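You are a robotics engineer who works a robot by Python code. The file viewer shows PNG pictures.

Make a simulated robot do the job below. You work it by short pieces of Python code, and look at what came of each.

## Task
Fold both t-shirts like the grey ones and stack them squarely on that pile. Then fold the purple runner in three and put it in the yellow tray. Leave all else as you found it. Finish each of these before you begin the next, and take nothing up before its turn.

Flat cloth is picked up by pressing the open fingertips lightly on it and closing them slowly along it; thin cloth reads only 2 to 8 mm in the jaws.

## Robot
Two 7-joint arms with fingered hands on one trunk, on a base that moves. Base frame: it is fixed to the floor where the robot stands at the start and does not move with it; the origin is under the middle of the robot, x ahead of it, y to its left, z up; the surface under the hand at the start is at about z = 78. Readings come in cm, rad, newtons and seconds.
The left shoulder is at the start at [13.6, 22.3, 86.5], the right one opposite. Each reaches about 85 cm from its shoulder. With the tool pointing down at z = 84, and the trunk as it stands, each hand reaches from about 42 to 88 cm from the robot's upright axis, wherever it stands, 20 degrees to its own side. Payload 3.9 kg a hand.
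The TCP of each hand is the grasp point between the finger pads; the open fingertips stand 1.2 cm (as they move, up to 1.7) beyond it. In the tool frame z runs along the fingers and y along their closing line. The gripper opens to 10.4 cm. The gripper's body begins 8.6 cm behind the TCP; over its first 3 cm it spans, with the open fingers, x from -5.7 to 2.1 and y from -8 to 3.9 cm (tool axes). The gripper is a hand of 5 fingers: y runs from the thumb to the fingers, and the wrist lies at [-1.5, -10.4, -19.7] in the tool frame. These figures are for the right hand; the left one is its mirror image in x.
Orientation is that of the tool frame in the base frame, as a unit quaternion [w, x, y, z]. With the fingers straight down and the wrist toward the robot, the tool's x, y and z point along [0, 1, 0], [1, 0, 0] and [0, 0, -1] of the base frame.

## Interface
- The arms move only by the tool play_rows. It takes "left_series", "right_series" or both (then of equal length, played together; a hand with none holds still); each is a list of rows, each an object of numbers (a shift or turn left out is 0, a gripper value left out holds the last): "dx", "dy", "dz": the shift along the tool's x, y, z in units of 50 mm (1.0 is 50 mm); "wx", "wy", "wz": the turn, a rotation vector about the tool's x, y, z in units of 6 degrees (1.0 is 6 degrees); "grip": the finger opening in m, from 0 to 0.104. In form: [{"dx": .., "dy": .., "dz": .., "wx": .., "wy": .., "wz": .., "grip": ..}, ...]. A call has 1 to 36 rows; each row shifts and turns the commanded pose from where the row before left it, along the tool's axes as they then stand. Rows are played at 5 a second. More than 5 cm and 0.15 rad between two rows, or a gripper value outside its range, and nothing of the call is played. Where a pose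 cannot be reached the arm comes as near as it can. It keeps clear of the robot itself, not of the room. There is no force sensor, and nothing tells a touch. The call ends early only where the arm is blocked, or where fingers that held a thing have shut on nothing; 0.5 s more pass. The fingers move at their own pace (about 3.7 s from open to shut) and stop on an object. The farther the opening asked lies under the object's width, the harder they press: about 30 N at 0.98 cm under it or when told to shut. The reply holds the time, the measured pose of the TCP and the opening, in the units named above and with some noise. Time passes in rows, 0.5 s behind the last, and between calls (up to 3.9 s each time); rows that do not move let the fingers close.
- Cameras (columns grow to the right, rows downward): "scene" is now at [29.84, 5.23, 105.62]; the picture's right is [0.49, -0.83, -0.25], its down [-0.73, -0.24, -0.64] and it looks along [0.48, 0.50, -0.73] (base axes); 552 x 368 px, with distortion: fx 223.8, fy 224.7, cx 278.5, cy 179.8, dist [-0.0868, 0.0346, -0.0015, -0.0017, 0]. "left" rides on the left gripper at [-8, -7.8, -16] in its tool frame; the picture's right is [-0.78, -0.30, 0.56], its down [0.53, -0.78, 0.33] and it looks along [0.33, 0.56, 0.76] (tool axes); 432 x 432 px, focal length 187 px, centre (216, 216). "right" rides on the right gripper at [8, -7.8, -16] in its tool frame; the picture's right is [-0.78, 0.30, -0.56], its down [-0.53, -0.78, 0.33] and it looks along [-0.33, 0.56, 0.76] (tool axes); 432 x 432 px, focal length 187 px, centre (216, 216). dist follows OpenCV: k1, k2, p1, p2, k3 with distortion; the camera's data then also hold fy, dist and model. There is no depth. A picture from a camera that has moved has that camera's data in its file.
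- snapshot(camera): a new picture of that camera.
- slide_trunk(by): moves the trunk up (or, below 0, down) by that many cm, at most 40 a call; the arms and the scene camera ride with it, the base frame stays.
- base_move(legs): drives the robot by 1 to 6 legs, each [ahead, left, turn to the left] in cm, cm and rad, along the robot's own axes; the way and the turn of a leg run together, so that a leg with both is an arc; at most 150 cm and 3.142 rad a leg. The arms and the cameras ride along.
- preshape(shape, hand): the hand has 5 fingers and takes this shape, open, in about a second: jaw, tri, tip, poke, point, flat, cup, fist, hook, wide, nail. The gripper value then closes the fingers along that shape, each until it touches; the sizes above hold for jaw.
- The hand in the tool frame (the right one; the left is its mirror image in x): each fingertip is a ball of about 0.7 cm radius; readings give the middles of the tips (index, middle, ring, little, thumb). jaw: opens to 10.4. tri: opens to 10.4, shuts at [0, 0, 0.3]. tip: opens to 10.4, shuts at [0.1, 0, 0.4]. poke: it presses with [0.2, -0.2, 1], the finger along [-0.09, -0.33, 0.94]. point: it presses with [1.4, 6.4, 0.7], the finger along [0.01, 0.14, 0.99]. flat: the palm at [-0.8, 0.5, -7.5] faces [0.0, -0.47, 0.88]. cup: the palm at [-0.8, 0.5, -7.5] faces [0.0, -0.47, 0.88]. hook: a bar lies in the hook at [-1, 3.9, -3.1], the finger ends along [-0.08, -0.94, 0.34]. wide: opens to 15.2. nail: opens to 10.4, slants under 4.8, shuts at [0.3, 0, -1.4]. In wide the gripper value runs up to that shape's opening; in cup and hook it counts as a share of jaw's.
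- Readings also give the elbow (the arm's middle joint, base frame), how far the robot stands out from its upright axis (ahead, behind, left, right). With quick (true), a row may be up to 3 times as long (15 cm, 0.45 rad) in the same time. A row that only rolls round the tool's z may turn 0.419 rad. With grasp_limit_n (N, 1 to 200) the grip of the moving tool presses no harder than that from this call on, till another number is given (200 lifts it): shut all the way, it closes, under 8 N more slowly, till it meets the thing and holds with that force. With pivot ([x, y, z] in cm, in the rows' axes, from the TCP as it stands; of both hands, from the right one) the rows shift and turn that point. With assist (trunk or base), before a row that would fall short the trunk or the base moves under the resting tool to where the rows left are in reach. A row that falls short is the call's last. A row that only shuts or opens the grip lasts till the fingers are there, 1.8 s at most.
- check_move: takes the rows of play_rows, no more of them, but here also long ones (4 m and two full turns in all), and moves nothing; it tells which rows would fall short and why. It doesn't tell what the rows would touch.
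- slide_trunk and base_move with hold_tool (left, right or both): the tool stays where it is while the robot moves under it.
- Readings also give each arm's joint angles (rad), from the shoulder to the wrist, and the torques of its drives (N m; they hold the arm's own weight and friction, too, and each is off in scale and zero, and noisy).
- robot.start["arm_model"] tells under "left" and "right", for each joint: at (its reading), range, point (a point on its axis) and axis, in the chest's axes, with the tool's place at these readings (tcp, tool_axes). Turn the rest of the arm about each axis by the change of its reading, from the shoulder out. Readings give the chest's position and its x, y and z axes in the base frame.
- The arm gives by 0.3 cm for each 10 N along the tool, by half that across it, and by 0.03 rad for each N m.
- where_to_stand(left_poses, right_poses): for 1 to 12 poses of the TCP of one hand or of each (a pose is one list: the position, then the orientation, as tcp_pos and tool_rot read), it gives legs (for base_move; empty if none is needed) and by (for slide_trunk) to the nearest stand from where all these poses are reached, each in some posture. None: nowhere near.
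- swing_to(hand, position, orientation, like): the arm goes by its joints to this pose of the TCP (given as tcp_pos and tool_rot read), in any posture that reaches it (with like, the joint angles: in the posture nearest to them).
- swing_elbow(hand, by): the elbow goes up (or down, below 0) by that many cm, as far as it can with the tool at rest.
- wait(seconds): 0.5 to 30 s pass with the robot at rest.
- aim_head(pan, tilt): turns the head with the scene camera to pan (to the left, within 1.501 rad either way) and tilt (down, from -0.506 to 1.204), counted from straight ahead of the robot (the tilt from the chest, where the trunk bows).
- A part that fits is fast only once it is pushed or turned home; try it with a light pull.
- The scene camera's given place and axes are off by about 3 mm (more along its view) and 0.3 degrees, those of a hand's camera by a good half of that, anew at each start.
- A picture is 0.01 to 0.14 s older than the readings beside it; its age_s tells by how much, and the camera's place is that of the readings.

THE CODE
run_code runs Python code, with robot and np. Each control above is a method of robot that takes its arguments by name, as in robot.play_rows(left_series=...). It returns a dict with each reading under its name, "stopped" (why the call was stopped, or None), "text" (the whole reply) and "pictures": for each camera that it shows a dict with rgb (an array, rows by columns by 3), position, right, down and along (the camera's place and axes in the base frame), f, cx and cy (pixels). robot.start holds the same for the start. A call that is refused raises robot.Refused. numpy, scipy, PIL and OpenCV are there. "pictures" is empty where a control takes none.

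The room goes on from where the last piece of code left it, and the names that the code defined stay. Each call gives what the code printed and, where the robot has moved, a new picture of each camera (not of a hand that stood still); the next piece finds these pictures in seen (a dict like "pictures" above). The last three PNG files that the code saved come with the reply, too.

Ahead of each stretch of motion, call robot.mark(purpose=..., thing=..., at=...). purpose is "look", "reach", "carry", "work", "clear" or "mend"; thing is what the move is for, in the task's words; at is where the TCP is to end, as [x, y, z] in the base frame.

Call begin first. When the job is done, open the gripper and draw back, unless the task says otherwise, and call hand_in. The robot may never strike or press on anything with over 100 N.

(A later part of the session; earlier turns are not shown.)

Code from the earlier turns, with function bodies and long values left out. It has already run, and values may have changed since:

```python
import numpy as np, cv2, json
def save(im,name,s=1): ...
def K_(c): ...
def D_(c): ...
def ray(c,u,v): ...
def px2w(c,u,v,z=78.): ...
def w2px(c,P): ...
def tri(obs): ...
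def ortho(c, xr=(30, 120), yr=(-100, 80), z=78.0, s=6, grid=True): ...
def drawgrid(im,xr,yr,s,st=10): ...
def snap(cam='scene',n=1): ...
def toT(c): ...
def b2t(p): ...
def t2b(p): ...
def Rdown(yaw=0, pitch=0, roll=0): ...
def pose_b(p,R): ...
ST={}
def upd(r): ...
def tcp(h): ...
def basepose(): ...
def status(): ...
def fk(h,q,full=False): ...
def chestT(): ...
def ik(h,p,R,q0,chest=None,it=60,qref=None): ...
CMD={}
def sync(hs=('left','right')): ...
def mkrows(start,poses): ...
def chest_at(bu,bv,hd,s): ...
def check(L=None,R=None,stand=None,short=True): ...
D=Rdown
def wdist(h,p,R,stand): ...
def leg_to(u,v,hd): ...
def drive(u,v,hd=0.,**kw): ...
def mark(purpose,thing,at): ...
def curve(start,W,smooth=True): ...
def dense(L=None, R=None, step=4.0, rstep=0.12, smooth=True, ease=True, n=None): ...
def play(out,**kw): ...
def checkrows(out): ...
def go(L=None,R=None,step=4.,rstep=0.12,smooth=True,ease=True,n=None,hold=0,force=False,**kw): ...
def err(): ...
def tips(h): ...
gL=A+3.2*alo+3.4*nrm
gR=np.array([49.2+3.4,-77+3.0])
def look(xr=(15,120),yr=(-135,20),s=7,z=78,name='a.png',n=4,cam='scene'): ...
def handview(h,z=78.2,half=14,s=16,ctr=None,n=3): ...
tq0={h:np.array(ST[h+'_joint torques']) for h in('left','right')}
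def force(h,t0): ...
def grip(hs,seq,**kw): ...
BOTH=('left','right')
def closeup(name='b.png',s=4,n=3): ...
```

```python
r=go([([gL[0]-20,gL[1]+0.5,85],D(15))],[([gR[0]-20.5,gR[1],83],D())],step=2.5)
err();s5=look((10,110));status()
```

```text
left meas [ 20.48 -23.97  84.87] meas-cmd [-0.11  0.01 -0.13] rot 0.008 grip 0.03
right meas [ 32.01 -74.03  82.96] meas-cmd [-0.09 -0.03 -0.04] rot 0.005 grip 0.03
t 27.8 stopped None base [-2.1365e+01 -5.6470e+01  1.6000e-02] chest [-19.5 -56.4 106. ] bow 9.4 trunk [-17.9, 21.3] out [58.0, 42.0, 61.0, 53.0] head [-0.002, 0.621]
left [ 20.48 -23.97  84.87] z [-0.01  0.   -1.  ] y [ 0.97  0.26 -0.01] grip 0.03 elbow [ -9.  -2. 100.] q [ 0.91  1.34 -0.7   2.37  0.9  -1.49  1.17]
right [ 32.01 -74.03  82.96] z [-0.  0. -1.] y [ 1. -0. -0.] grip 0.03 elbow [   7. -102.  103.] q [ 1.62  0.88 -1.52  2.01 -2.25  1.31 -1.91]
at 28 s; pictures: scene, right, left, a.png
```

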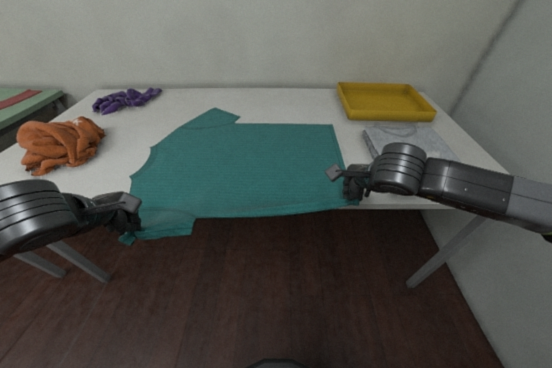

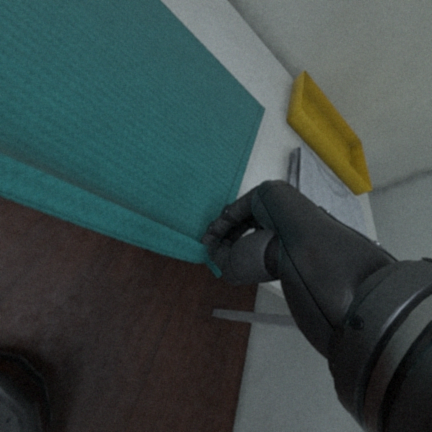

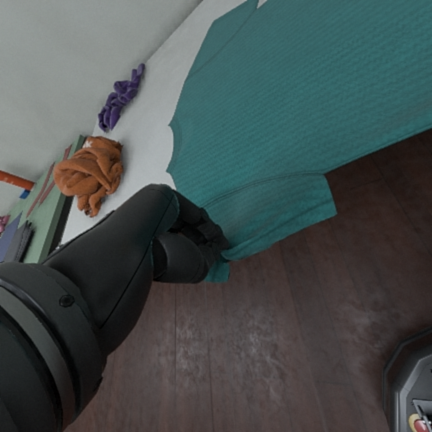

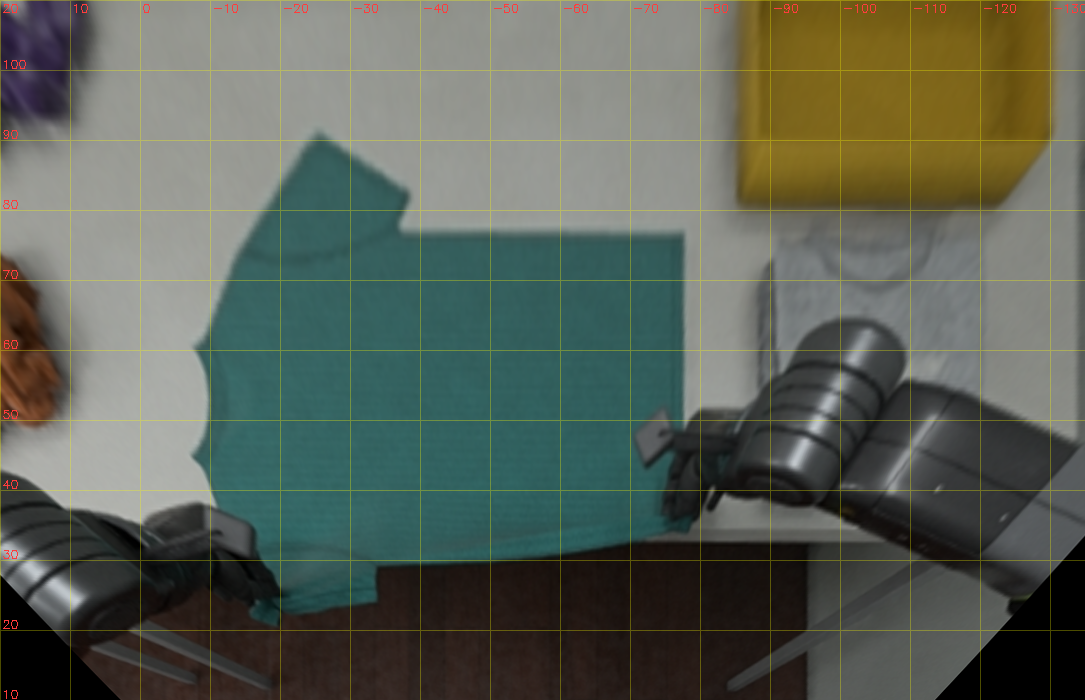

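```python
mark('work','teal t-shirt',[56.3,-24.8,81])
r=go([([24,-24.2,90],D(12)),([29.5,-24.4,93.7],D(8)),([34.5,-24.6,95],D(4))],[([32.6,-74.2,83.5],D()),([33.4,-74.4,84],D()),([34.2,-74.5,84.3],D())],step=2.5)
b=basepose();r=drive(b[0]+8,b[1],0.0)
err();status();s5=look((10,110))
```

```text
left meas [ 42.71 -25.62  94.93] meas-cmd [0. 0. 0.] rot 0.0 grip 0.03
right meas [ 41.61 -75.51  84.31] meas-cmd [0. 0. 0.] rot 0.0 grip 0.03
t 32.9 stopped None base [-1.3484e+01 -5.6765e+01 -5.0000e-03] chest [-11.6 -56.5 106.1] bow 9.3 trunk [-17.9, 21.2] out [61.0, 42.0, 56.0, 52.0] head [-0.002, 0.621]
left [ 42.71 -25.62  94.93] z [-0.  0. -1.] y [ 1.    0.05 -0.  ] grip 0.03 elbow [12. -9. 99.] q [ 1.34  0.94 -0.72  1.82  1.   -1.64  0.65]
right [ 41.61 -75.51  84.31] z [-0.  0. -1.] y [ 1.   -0.02 -0.  ] grip 0.03 elbow [  15. -103.  104.] q [ 1.65  0.86 -1.51  1.94 -2.21  1.3  -1.98]
at 34 s; pictures: scene, right, left, a.png
```

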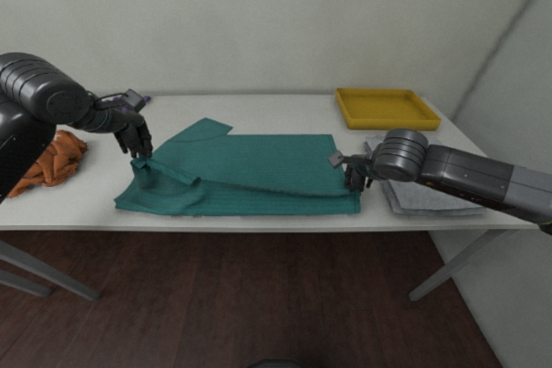

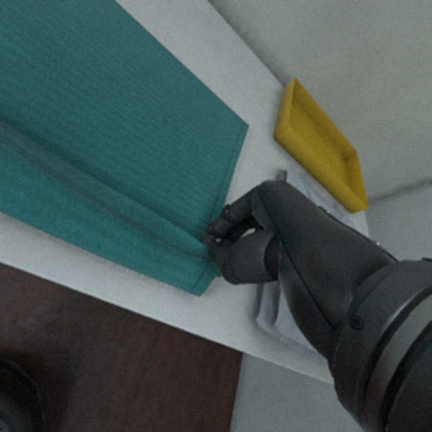

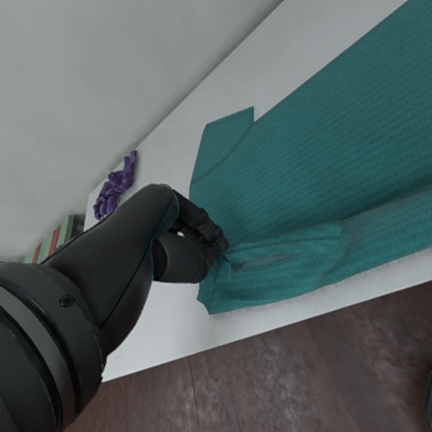

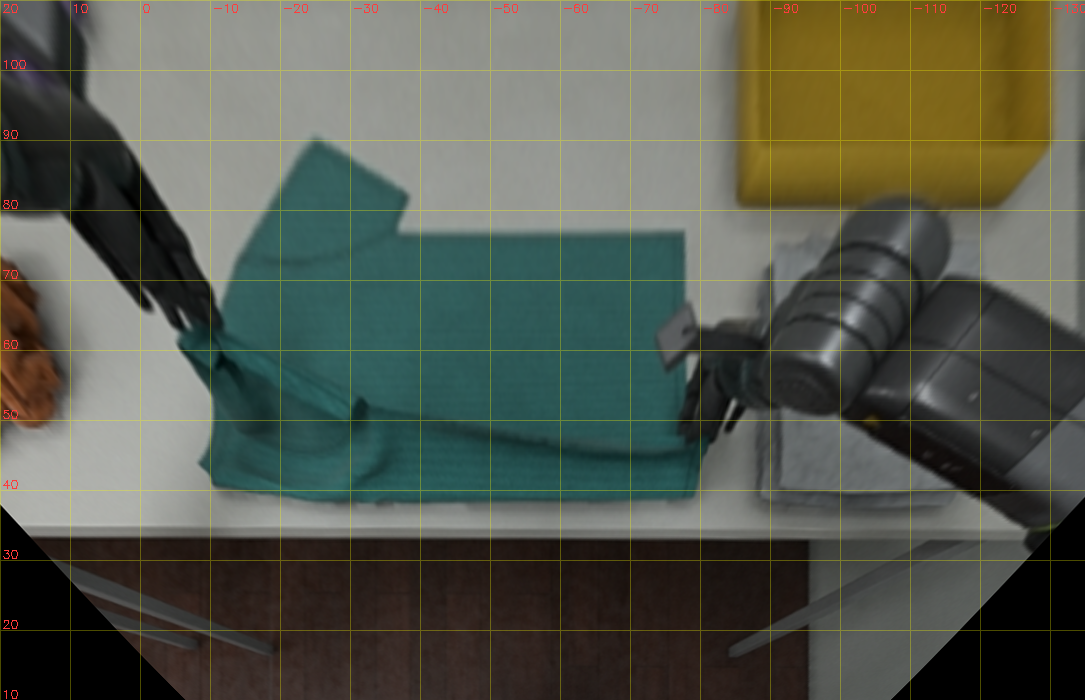

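```python
r=go([([48,-25.2,92],D(-8)),([53,-24.8,86.5],D(-18)),([55.6,-24.6,81],D(-25))],[([42.2,-75.2,83.5],D()),([43.0,-74.9,82.2],D()),([43.5,-74.7,80.8],D())],step=2.2)
err();s5=look((25,100),(-90,5),s=11)
```

```text
left meas [ 55.66 -24.59  80.98] meas-cmd [ 0.06  0.01 -0.02] rot 0.003 grip 0.03
right meas [ 43.55 -74.71  80.79] meas-cmd [ 0.05 -0.01 -0.01] rot 0.005 grip 0.03
at 37 s; pictures: scene, right, left, a.png
```

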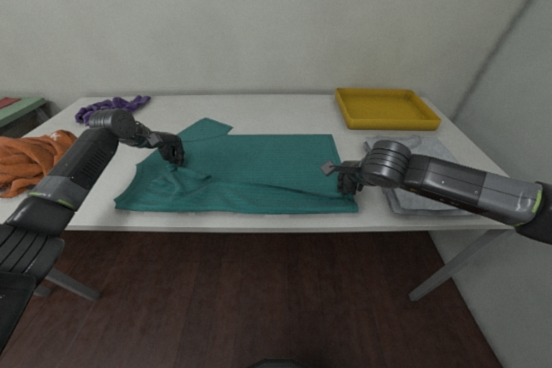

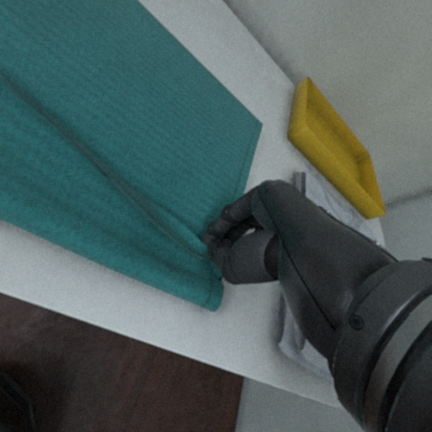

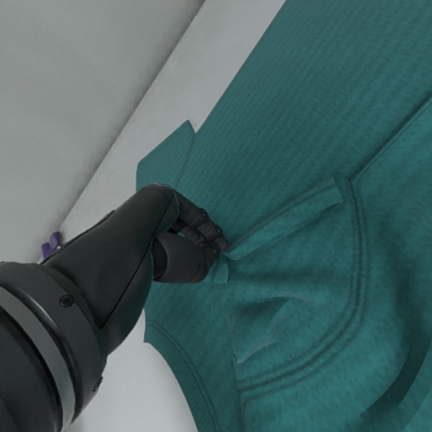

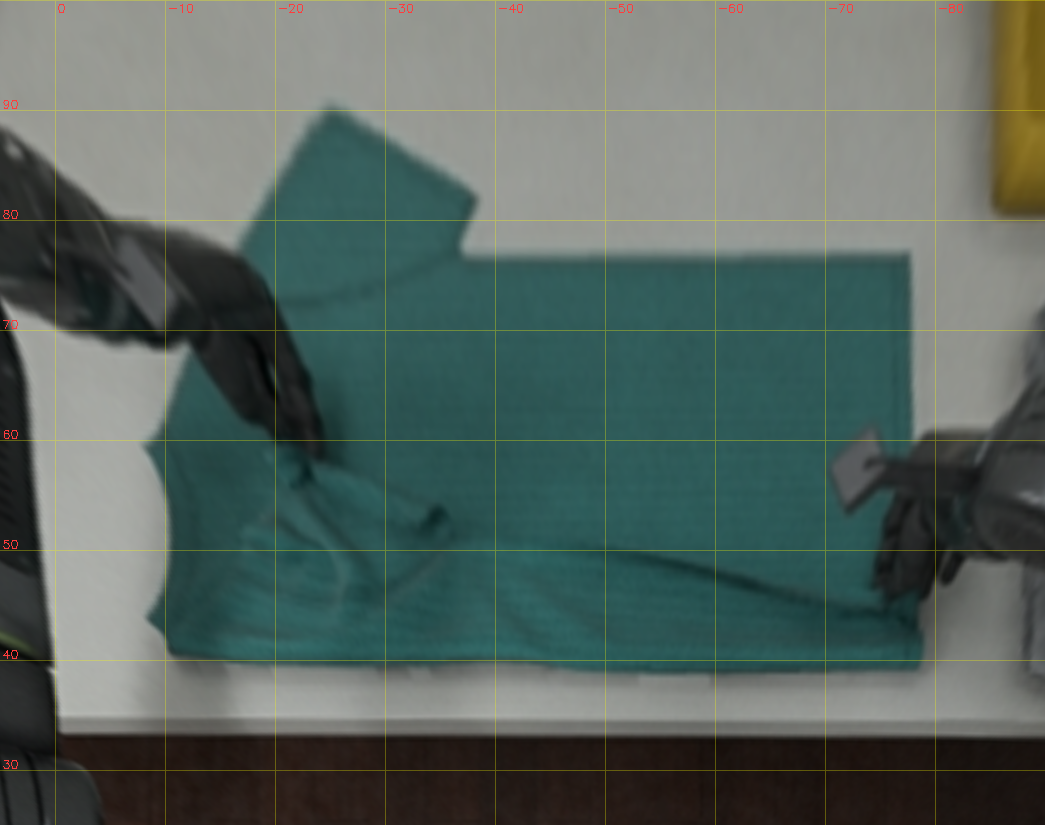

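```python
mark('clear','teal t-shirt',[57,-25,82])
yl=D(-25)[:,1]
r=go([(CMD['left'][0]+0.8*yl+[0,0,.3],D(-25),3.6)],[(CMD['right'][0]+[1.5,0,.3],D(),3.6)],n=7,ease=False)
err();s5=look((25,100),(-90,5),s=11);closeup()
```

```text
left meas [ 56.38 -24.9   81.26] meas-cmd [ 0.06  0.04 -0.04] rot 0.007 grip 3.6
right meas [ 45.04 -74.72  81.06] meas-cmd [ 0.04 -0.02 -0.04] rot 0.002 grip 3.71
at 39 s; pictures: scene, right, left, a.png, b.png
```

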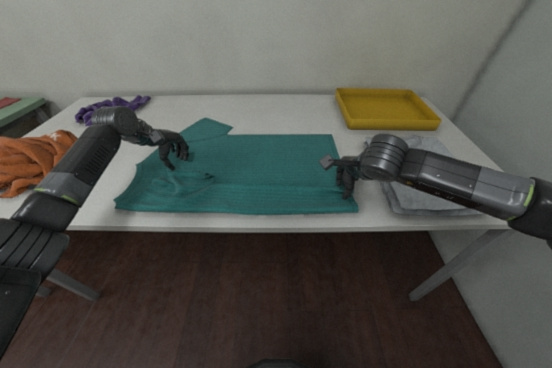

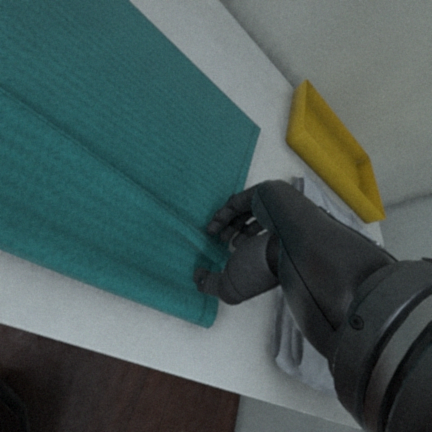

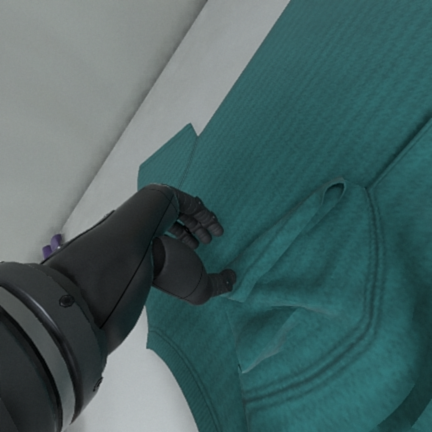

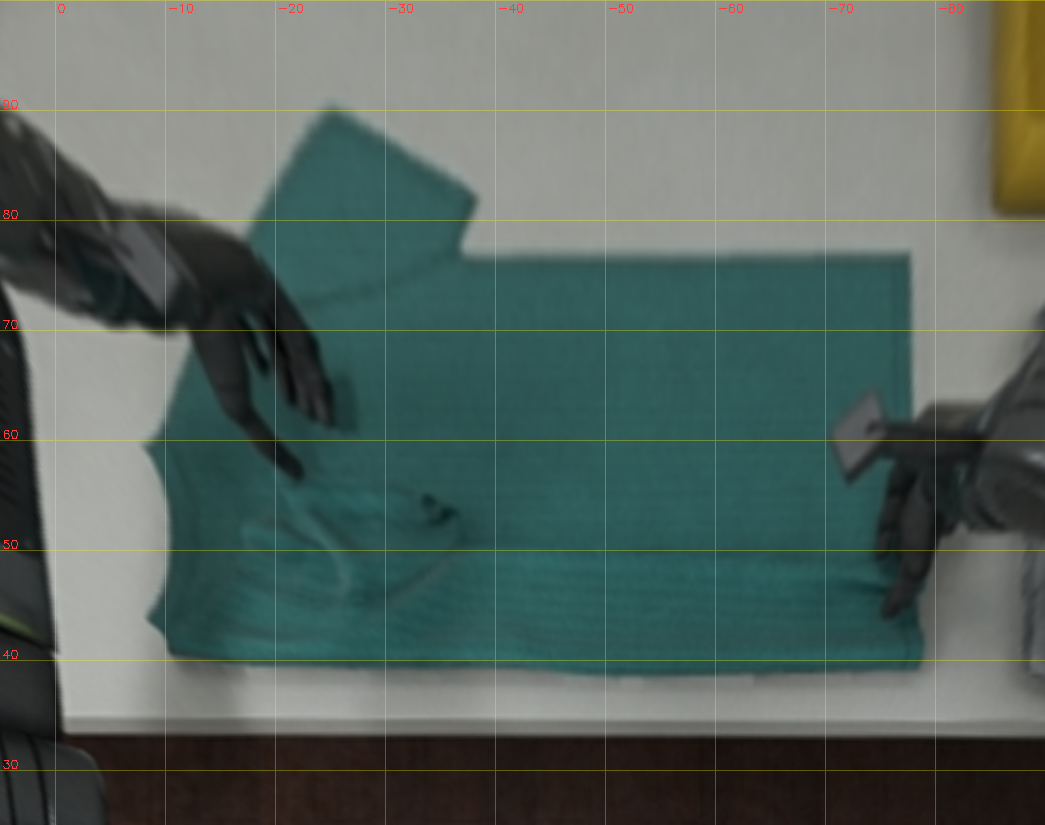

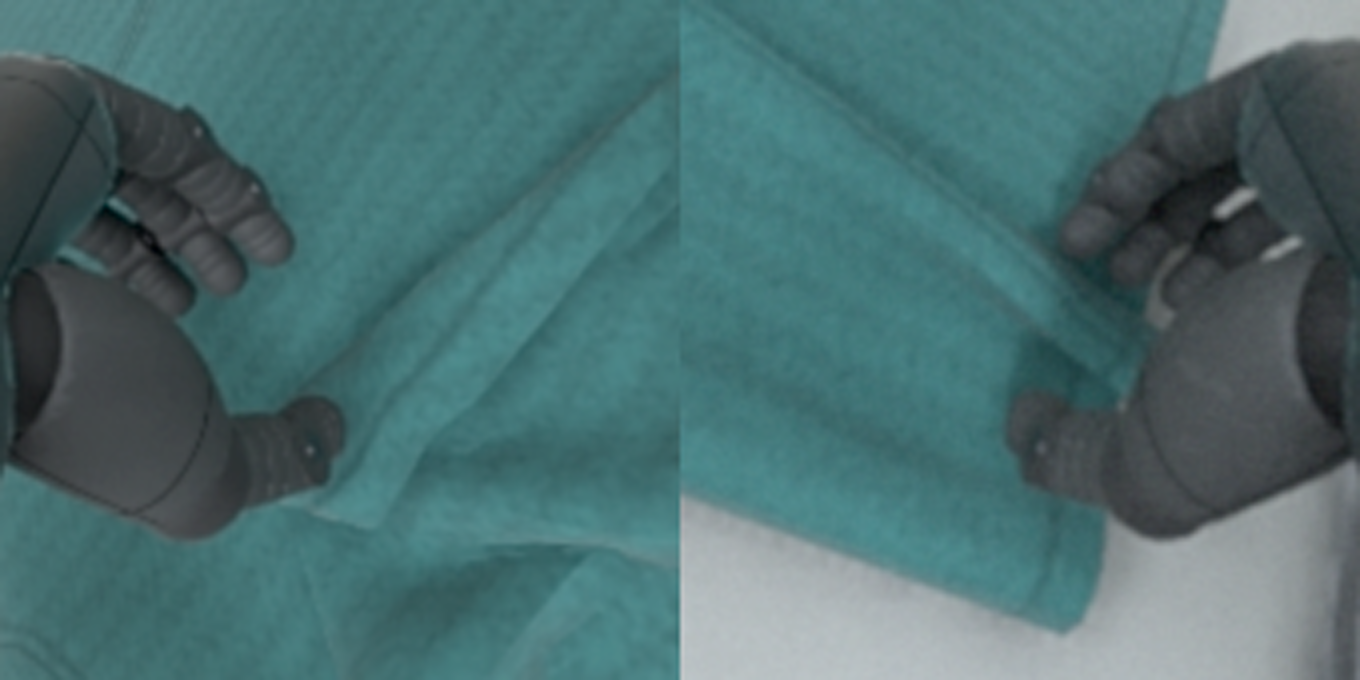

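```python
mark('reach','teal t-shirt',[86.5,-25.5,79.2])
r=go([(CMD['left'][0]+[1,0,4],D(-25),3.2),([58,-32,91],D(-30),3.2)],[(CMD['right'][0]+[3,0,2.5],D(),3.2),([49,-80,90],D(),3.2)],step=3.5)
t0=ST['t'];r=drive(8,-51,0);print(ST['t']-t0,r['text'][:200]);status()
upd(robot.aim_head(pan=0,tilt=0.78))
s5=look((25,100),(-90,5),s=11)
```

```text
2.5 t: 42.8
left_tcp_pos: [82.74, 8.97, 91.01]
left_tool_rot: [-0.001, 0.738, 0.675, -0.001]
left_grip_width: 3.36
left_shape: jaw
left_fingertips: [[-0.63, 2.2, 0.4], [1.06, 2.27, 0.43], [2.67, 2.4, 0.03
t 42.8 stopped None base [ 7.1440e+00 -5.0806e+01 -4.0000e-03] chest [  9.5 -50.9 106. ] bow 9.4 trunk [-17.8, 21.3] out [78.0, 42.0, 44.0, 52.0] head [-0.002, 0.621]
left [ 78.97 -26.26  91.01] z [-0.  0. -1.] y [ 0.87 -0.5  -0.  ] grip 3.36 elbow [ 42. -14. 101.] q [ 1.52  0.5  -0.81  0.93  1.16 -1.33 -0.26]
right [ 70.01 -74.32  89.96] z [ 0.  0. -1.] y [1. 0. 0.] grip 3.22 elbow [ 37. -96. 106.] q [ 1.74  0.82 -1.44  1.62 -2.03  1.25 -2.3 ]
at 44 s; pictures: scene, right, left, a.png
```

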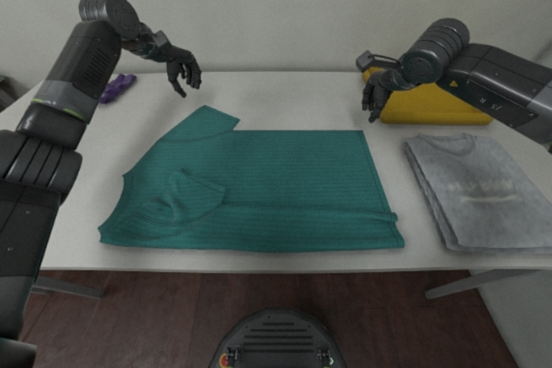

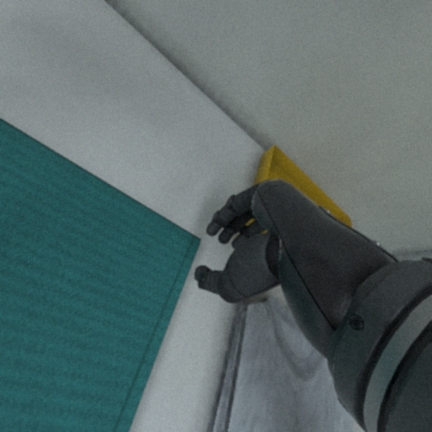

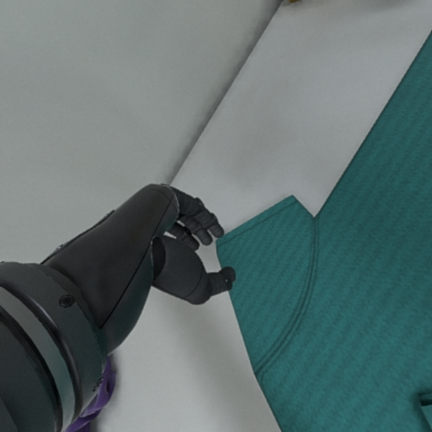

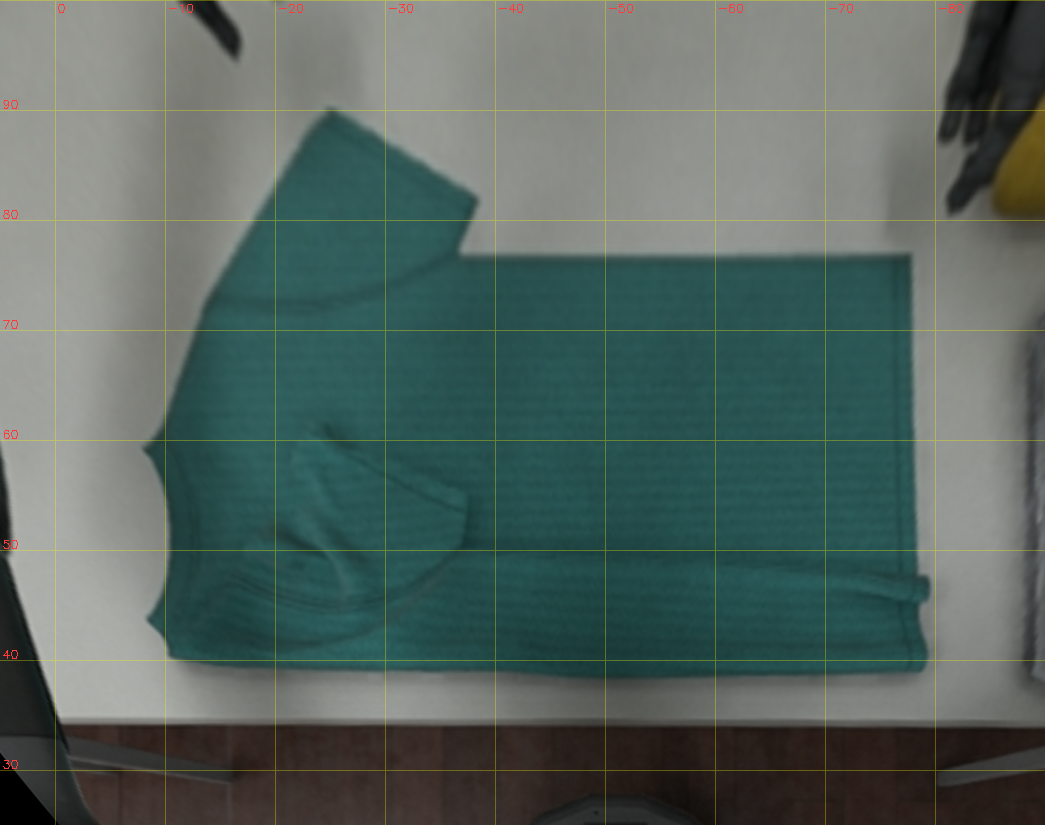

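```python
t0=ST['t'];r=drive(13.5,-51,0);print(ST['t']-t0)
gL=np.array([86.3,-26.1]);gR=np.array([74.15,-75.0])
r=go([([*gL,81.5],D(-32),3.2)],[([*gR,81.5],D(),3.2)],step=3)
status();save(np.hstack([handview('left'),handview('right')]),'a.png')
```

```text
1.8000000000000043
t 47.1 stopped None base [ 1.3910e+01 -5.1063e+01  5.0000e-03] chest [ 16.  -51.2 106. ] bow 9.5 trunk [-17.9, 21.3] out [79.0, 42.0, 43.0, 54.0] head [-0.002, 0.78]
left [ 86.32 -26.11  81.44] z [ 0.  0. -1.] y [ 0.85 -0.53  0.  ] grip 3.36 elbow [ 48. -16.  96.] q [ 1.38  0.46 -0.79  0.83  1.16 -1.17 -0.4 ]
right [ 74.19 -75.    81.41] z [ 0.  0. -1.] y [1.   0.01 0.  ] grip 3.22 elbow [ 42. -98. 102.] q [ 1.58  0.89 -1.5   1.73 -2.18  1.12 -2.19]
at 47 s; pictures: scene, right, left, a.png
```

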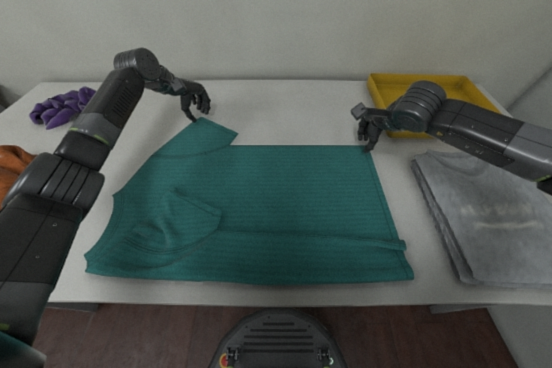

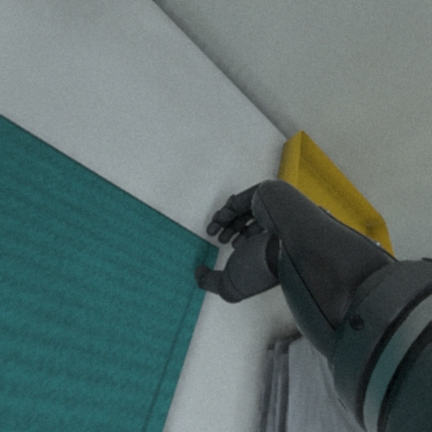

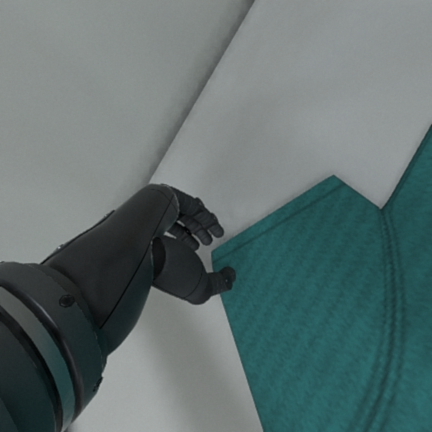

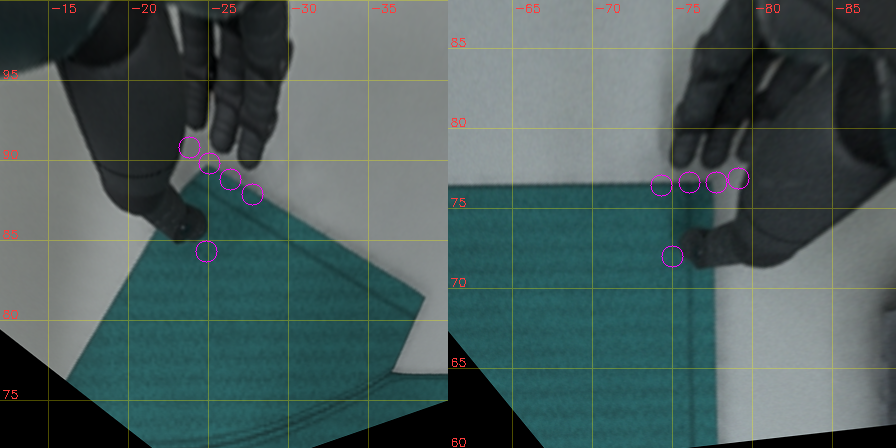

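```python
gL=gL-0.45*np.array([.85,-.53])+0.3*np.array([-.53,-.85]);gR=gR+[-0.6,0.2]
r=go([([*gL,79.15],D(-32))],[([*gR,79.15],D())],step=1.2)
err()
r=grip(BOTH,[2.7,2.2,1.7,1.2,0,0]);err();print(ST['left_fingertips'],ST['right_fingertips']);closeup()
```

```text
left meas [ 85.82 -26.09  79.37] meas-cmd [0.06 0.02 0.22] rot 0.005 grip 3.39
right meas [ 73.65 -74.79  79.33] meas-cmd [0.1  0.01 0.18] rot 0.008 grip 3.22
left meas [ 85.76 -26.14  79.27] meas-cmd [-0.   -0.02  0.12] rot 0.004 grip 0.35
right meas [ 73.55 -74.77  79.27] meas-cmd [0.   0.03 0.12] rot 0.009 grip 0.77
[[-0.74, 0.69, 0.32], [1.09, 0.49, 0.21], [2.68, 0.5, -0.03], [4.25, 0.6, -1.21], [-0.01, 0.48, -0.25]] [[0.1, 1.35, 0.38], [-1.11, 0.95, 0.25], [-2.79, 0.71, 0.12], [-4.29, 0.97, -1.34], [-0.04, -0.08, -0.12]]
at 52 s; pictures: scene, right, left, b.png
```

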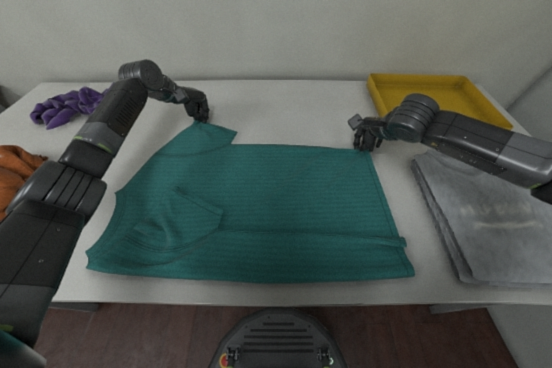

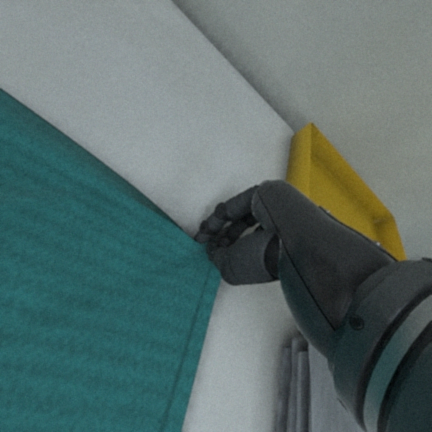

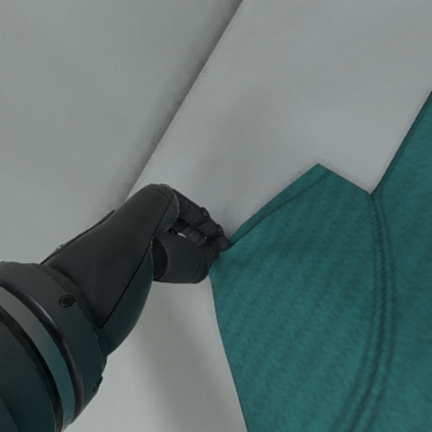

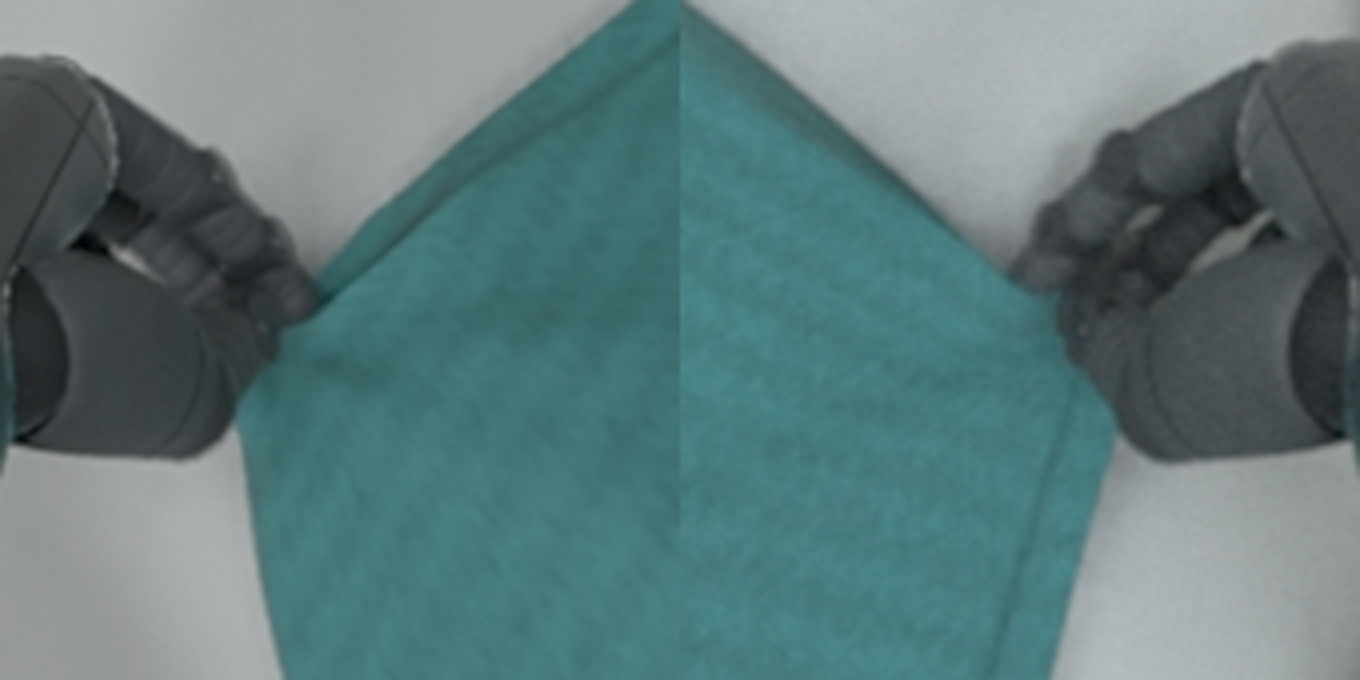

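```python
s5=look((25,100),(-90,5),s=11)
```

```text
at 52 s; pictures: a.png
```

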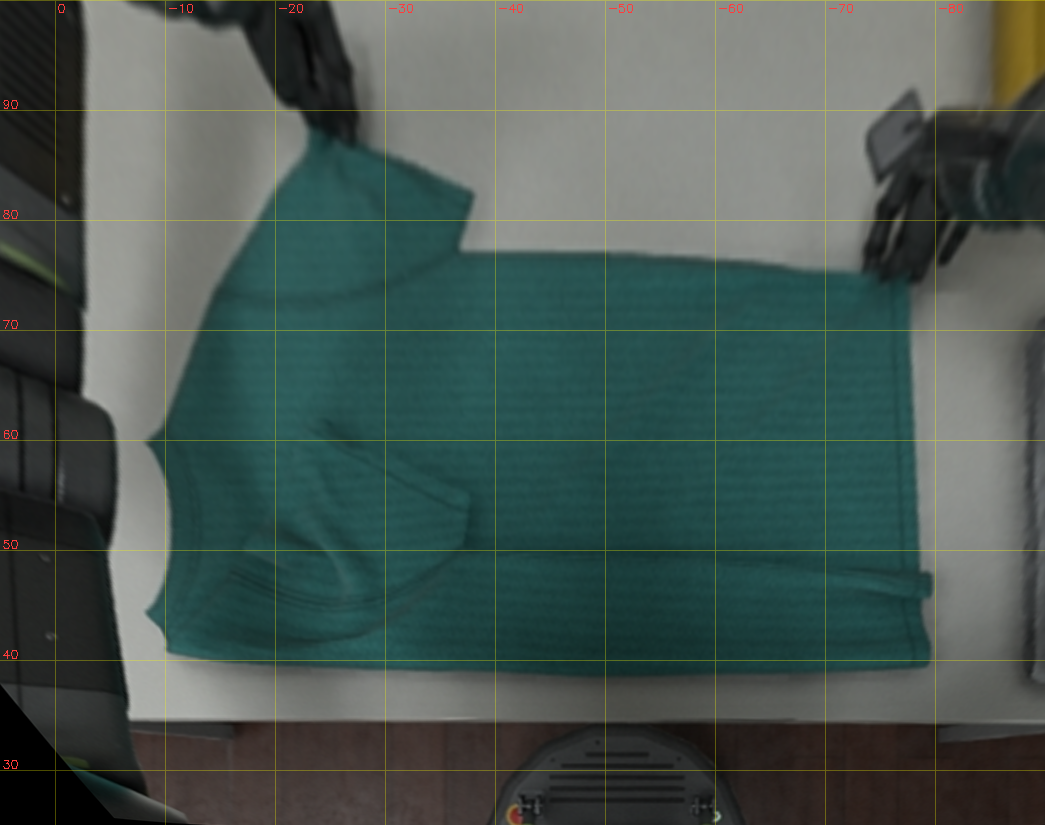

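```python
mark('work','teal t-shirt',[49.3,-26,81])
r=go([([84,-26.1,84],D(-27)),([78,-26.0,90],D(-15)),([71,-25.8,92.3],D(-3))],[([73,-74.8,80.8],D()),([70.5,-74.8,82.5],D()),([67,-74.9,83],D())],step=2.5)
b=basepose();r=drive(b[0]-10,b[1],b[2],hold_tool='right');err()
r=go([([56,-25.8,89],D(12)),([51.8,-25.8,83.5],D(22))],[([64.5,-75,82.4],D()),([62.5,-75,81.3],D())],step=2.2)
err();s5=look((25,100),(-90,5),s=11)
```

```text
STOPPED: stopped in row 8 (left hand): the held thing left the tool; the commanded pose is now the measured one | t: 53.5
left_tcp_pos: [80.28, 8.22, 90.74]
left_tool_rot: [-0.002, 0.625, 0.781, 0.002]
left_grip_width: 0.0
left_shape: jaw
left_fingertips: [[-0.74, 0.28, 0.4], [1.03, 0.15, 0.29], [2.66, 0.41, -0.06], [4.25, 0.6, -1.21], [0.13, 0.62, -0.52]]
left_joint angles: [1.332, 0.731, -0.782, 1.573, 0.977, -1.461, 0.374]
left_joint torques: [24.26, 1.81, 6.35, 2.99, -0.34, 0.56, -0.05]
left_elbow: [42.7, 10.9, 97.0]
right_tcp_pos: [94.59, -39.0, 82.7]
right_tool_rot: [-0.001, 0.538, 0.843, 0.002]
right
left meas [ 66.48 -25.82  90.71] meas-cmd [0. 0. 0.] rot 0.0 grip 0.0
right meas [ 69.93 -74.73  82.7 ] meas-cmd [0. 0. 0.] rot 0.0 grip 0.03
left meas [ 51.7  -25.79  83.47] meas-cmd [-0.1   0.01 -0.03] rot 0.004 grip 0.0
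right meas [ 62.51 -74.97  81.29] meas-cmd [ 0.01  0.03 -0.01] rot 0.004 grip 0.03
at 60 s; pictures: scene, right, left, a.png
```

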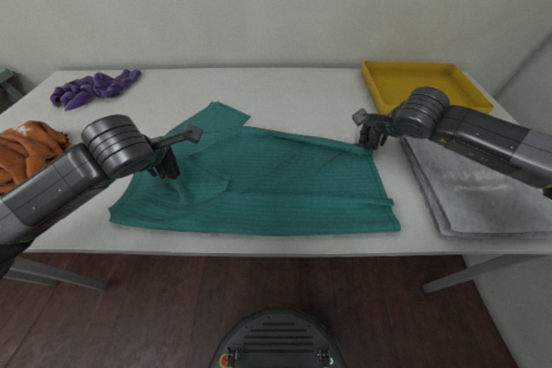

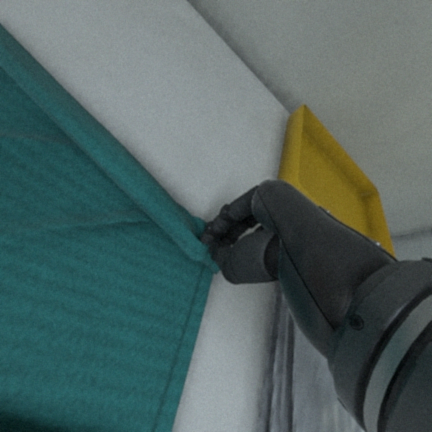

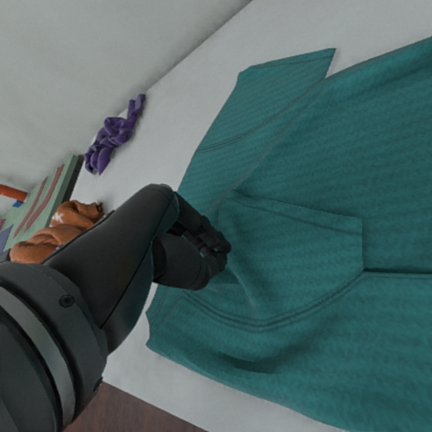

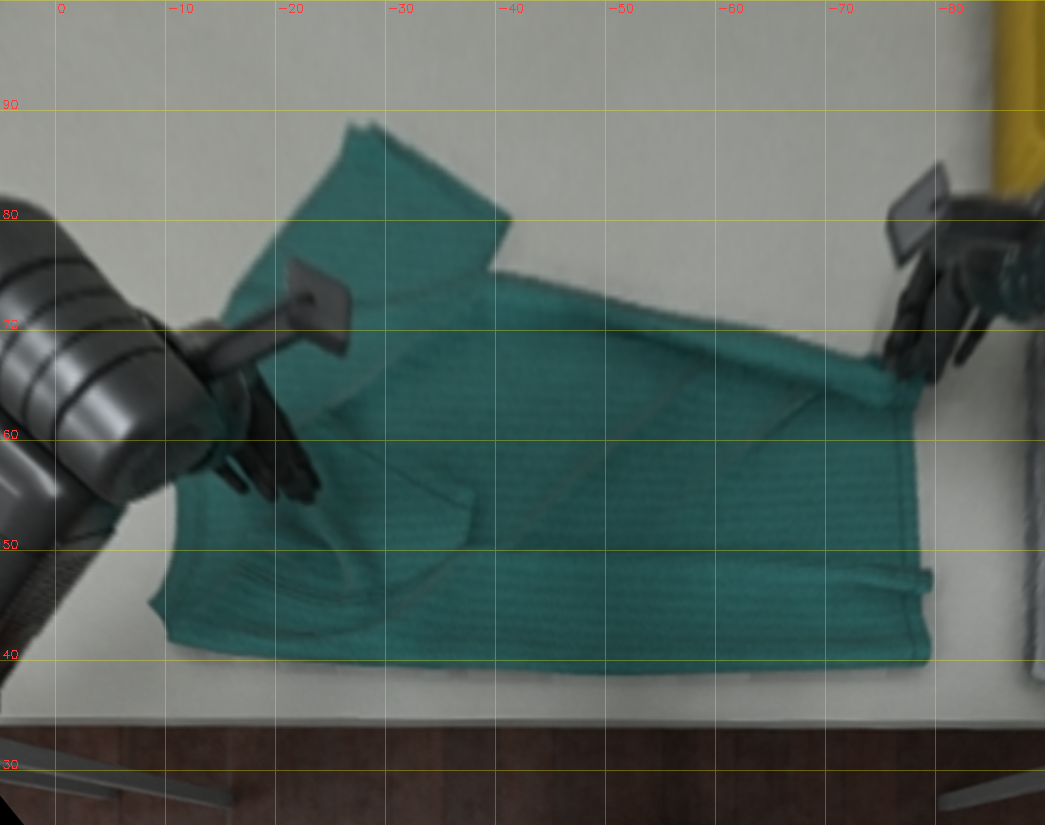

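```python
print(ST['right_fingertips'])
_play=play
def play(out,**kw):
    r=_play(out,**kw)
    if r['stopped']: raise RuntimeError('stopped: '+str(r['stopped']))
    return r
T_=np.array([88.6,-27.6]);C_=np.array([80.2,-41.5]);al=(C_-T_)/np.linalg.norm(C_-T_);nr=np.array([-al[1],al[0]]);print(al,nr)
gL=T_+2.8*al-(2.8+1.2)*nr;print(gL)
mark('mend','teal t-shirt',[*gL,79.15])
r=go([([60,-26.5,87],D(5),4.2),([72,-27.5,86],D(-25),4.2)],step=4)
b=basepose();r=drive(13,b[1],b[2],hold_tool='right')
r=go([([*gL,81.5],D(-31),4.2)],step=3)
err();save(np.hstack([handview('left'),handview('right')]),'a.png')
```

```text
[[0.85, 0.8, 0.33], [-1.2, 1.1, 0.64], [-2.79, 0.23, 0.0], [-4.16, 0.41, -1.33], [-0.18, 0.43, -0.21]]
[-0.51720961 -0.85585876] [ 0.85585876 -0.51720961]
[ 83.72837805 -27.92756609]
left meas [ 83.67 -27.94  81.47] meas-cmd [-0.06 -0.02 -0.03] rot 0.006 grip 4.13
right meas [ 62.35 -75.1   81.32] meas-cmd [-0.01  0.    0.03] rot 0.0 grip 0.03
at 66 s; pictures: scene, left, a.png
```

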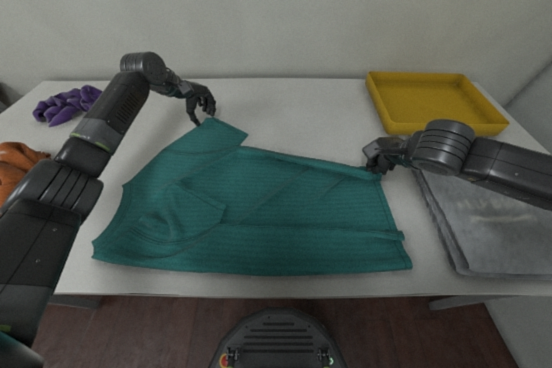

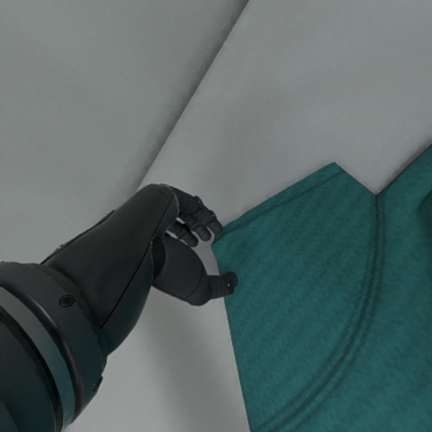

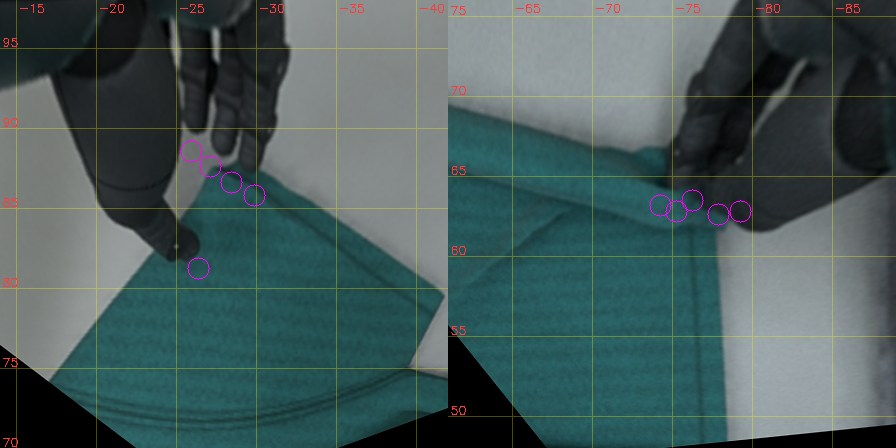

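```python
gL=gL-0.7*nr+0.4*al
r=go([([*gL,79.15],D(-31))],step=1.2);err()
r=grip(['left'],[3.7,3.2,2.7,2.2,1.7,1.2,0,0],grasp_limit_n=12);err();print(ST['left_fingertips']);closeup();s5=look((25,100),(-90,5),s=11)
```

```text
left meas [ 82.94 -27.92  79.39] meas-cmd [ 0.02 -0.01  0.24] rot 0.004 grip 4.17
right meas [ 62.33 -75.14  81.32] meas-cmd [-0.03 -0.03  0.03] rot 0.001 grip 0.03
left meas [ 82.9  -27.94  79.3 ] meas-cmd [-0.02 -0.04  0.15] rot 0.005 grip 1.12
right meas [ 62.34 -75.13  81.32] meas-cmd [-0.02 -0.02  0.03] rot 0.001 grip 0.03
[[-0.61, 1.1, 0.32], [1.13, 1.25, 0.19], [2.68, 0.87, 0.0], [4.29, 1.09, -1.19], [-0.11, -0.54, -0.05]]
at 70 s; pictures: scene, left, b.png, a.png
```

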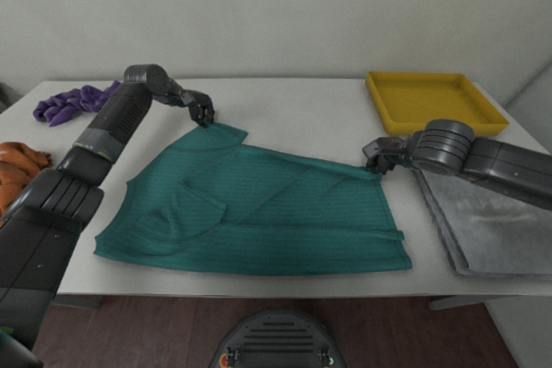

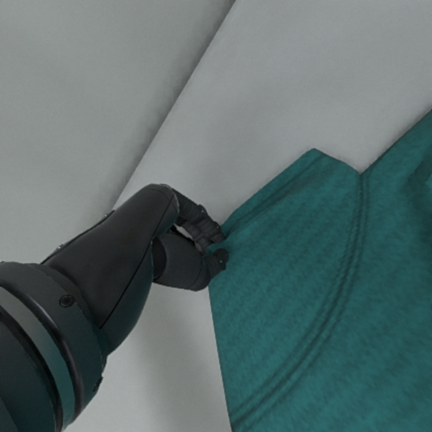

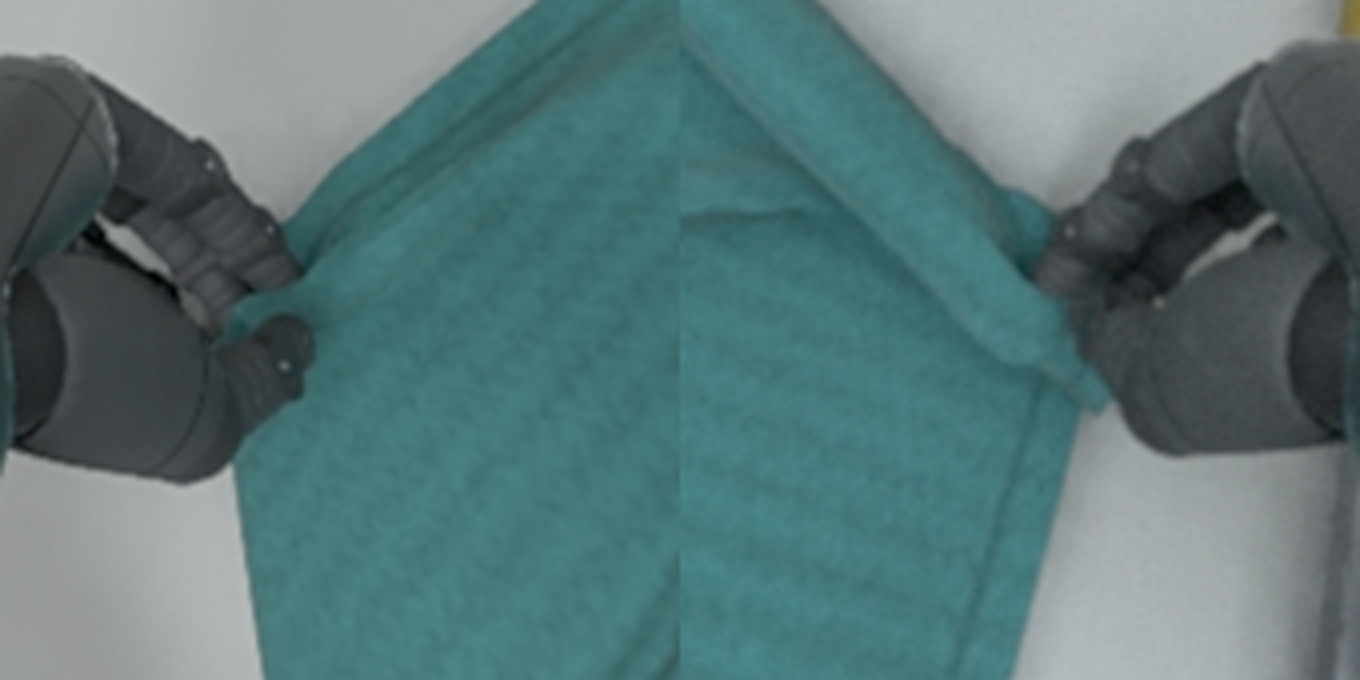

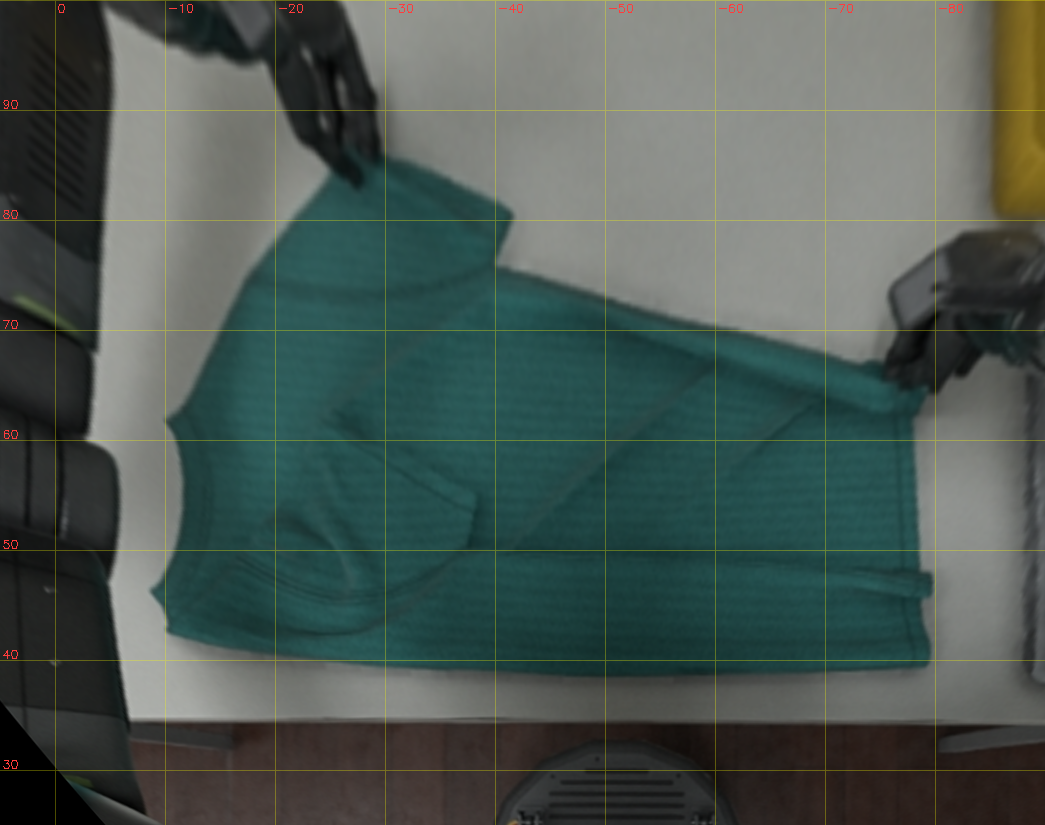

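```python
mark('work','teal t-shirt',[81,-24.5,81.5])
r=go([([82.3,-27,80.3],D(-29)),([80.8,-24.3,81.5],D(-25))],[([66,-75,82.5],D()),([69.5,-75.2,82.3],D())],step=1.5)
err();print(ST['left_fingertips']);s5=look((25,100),(-90,5),s=11)
```

```text
left meas [ 80.8  -24.26  81.51] meas-cmd [0.   0.04 0.01] rot 0.005 grip 0.66
right meas [ 69.5  -75.15  82.36] meas-cmd [-0.    0.05  0.06] rot 0.005 grip 0.03
[[-0.63, 1.05, 0.33], [1.08, 0.99, 0.26], [2.67, 0.52, 0.03], [4.3, 0.8, -1.17], [-0.09, -0.58, 0.11]]
at 73 s; pictures: scene, right, left, a.png
```

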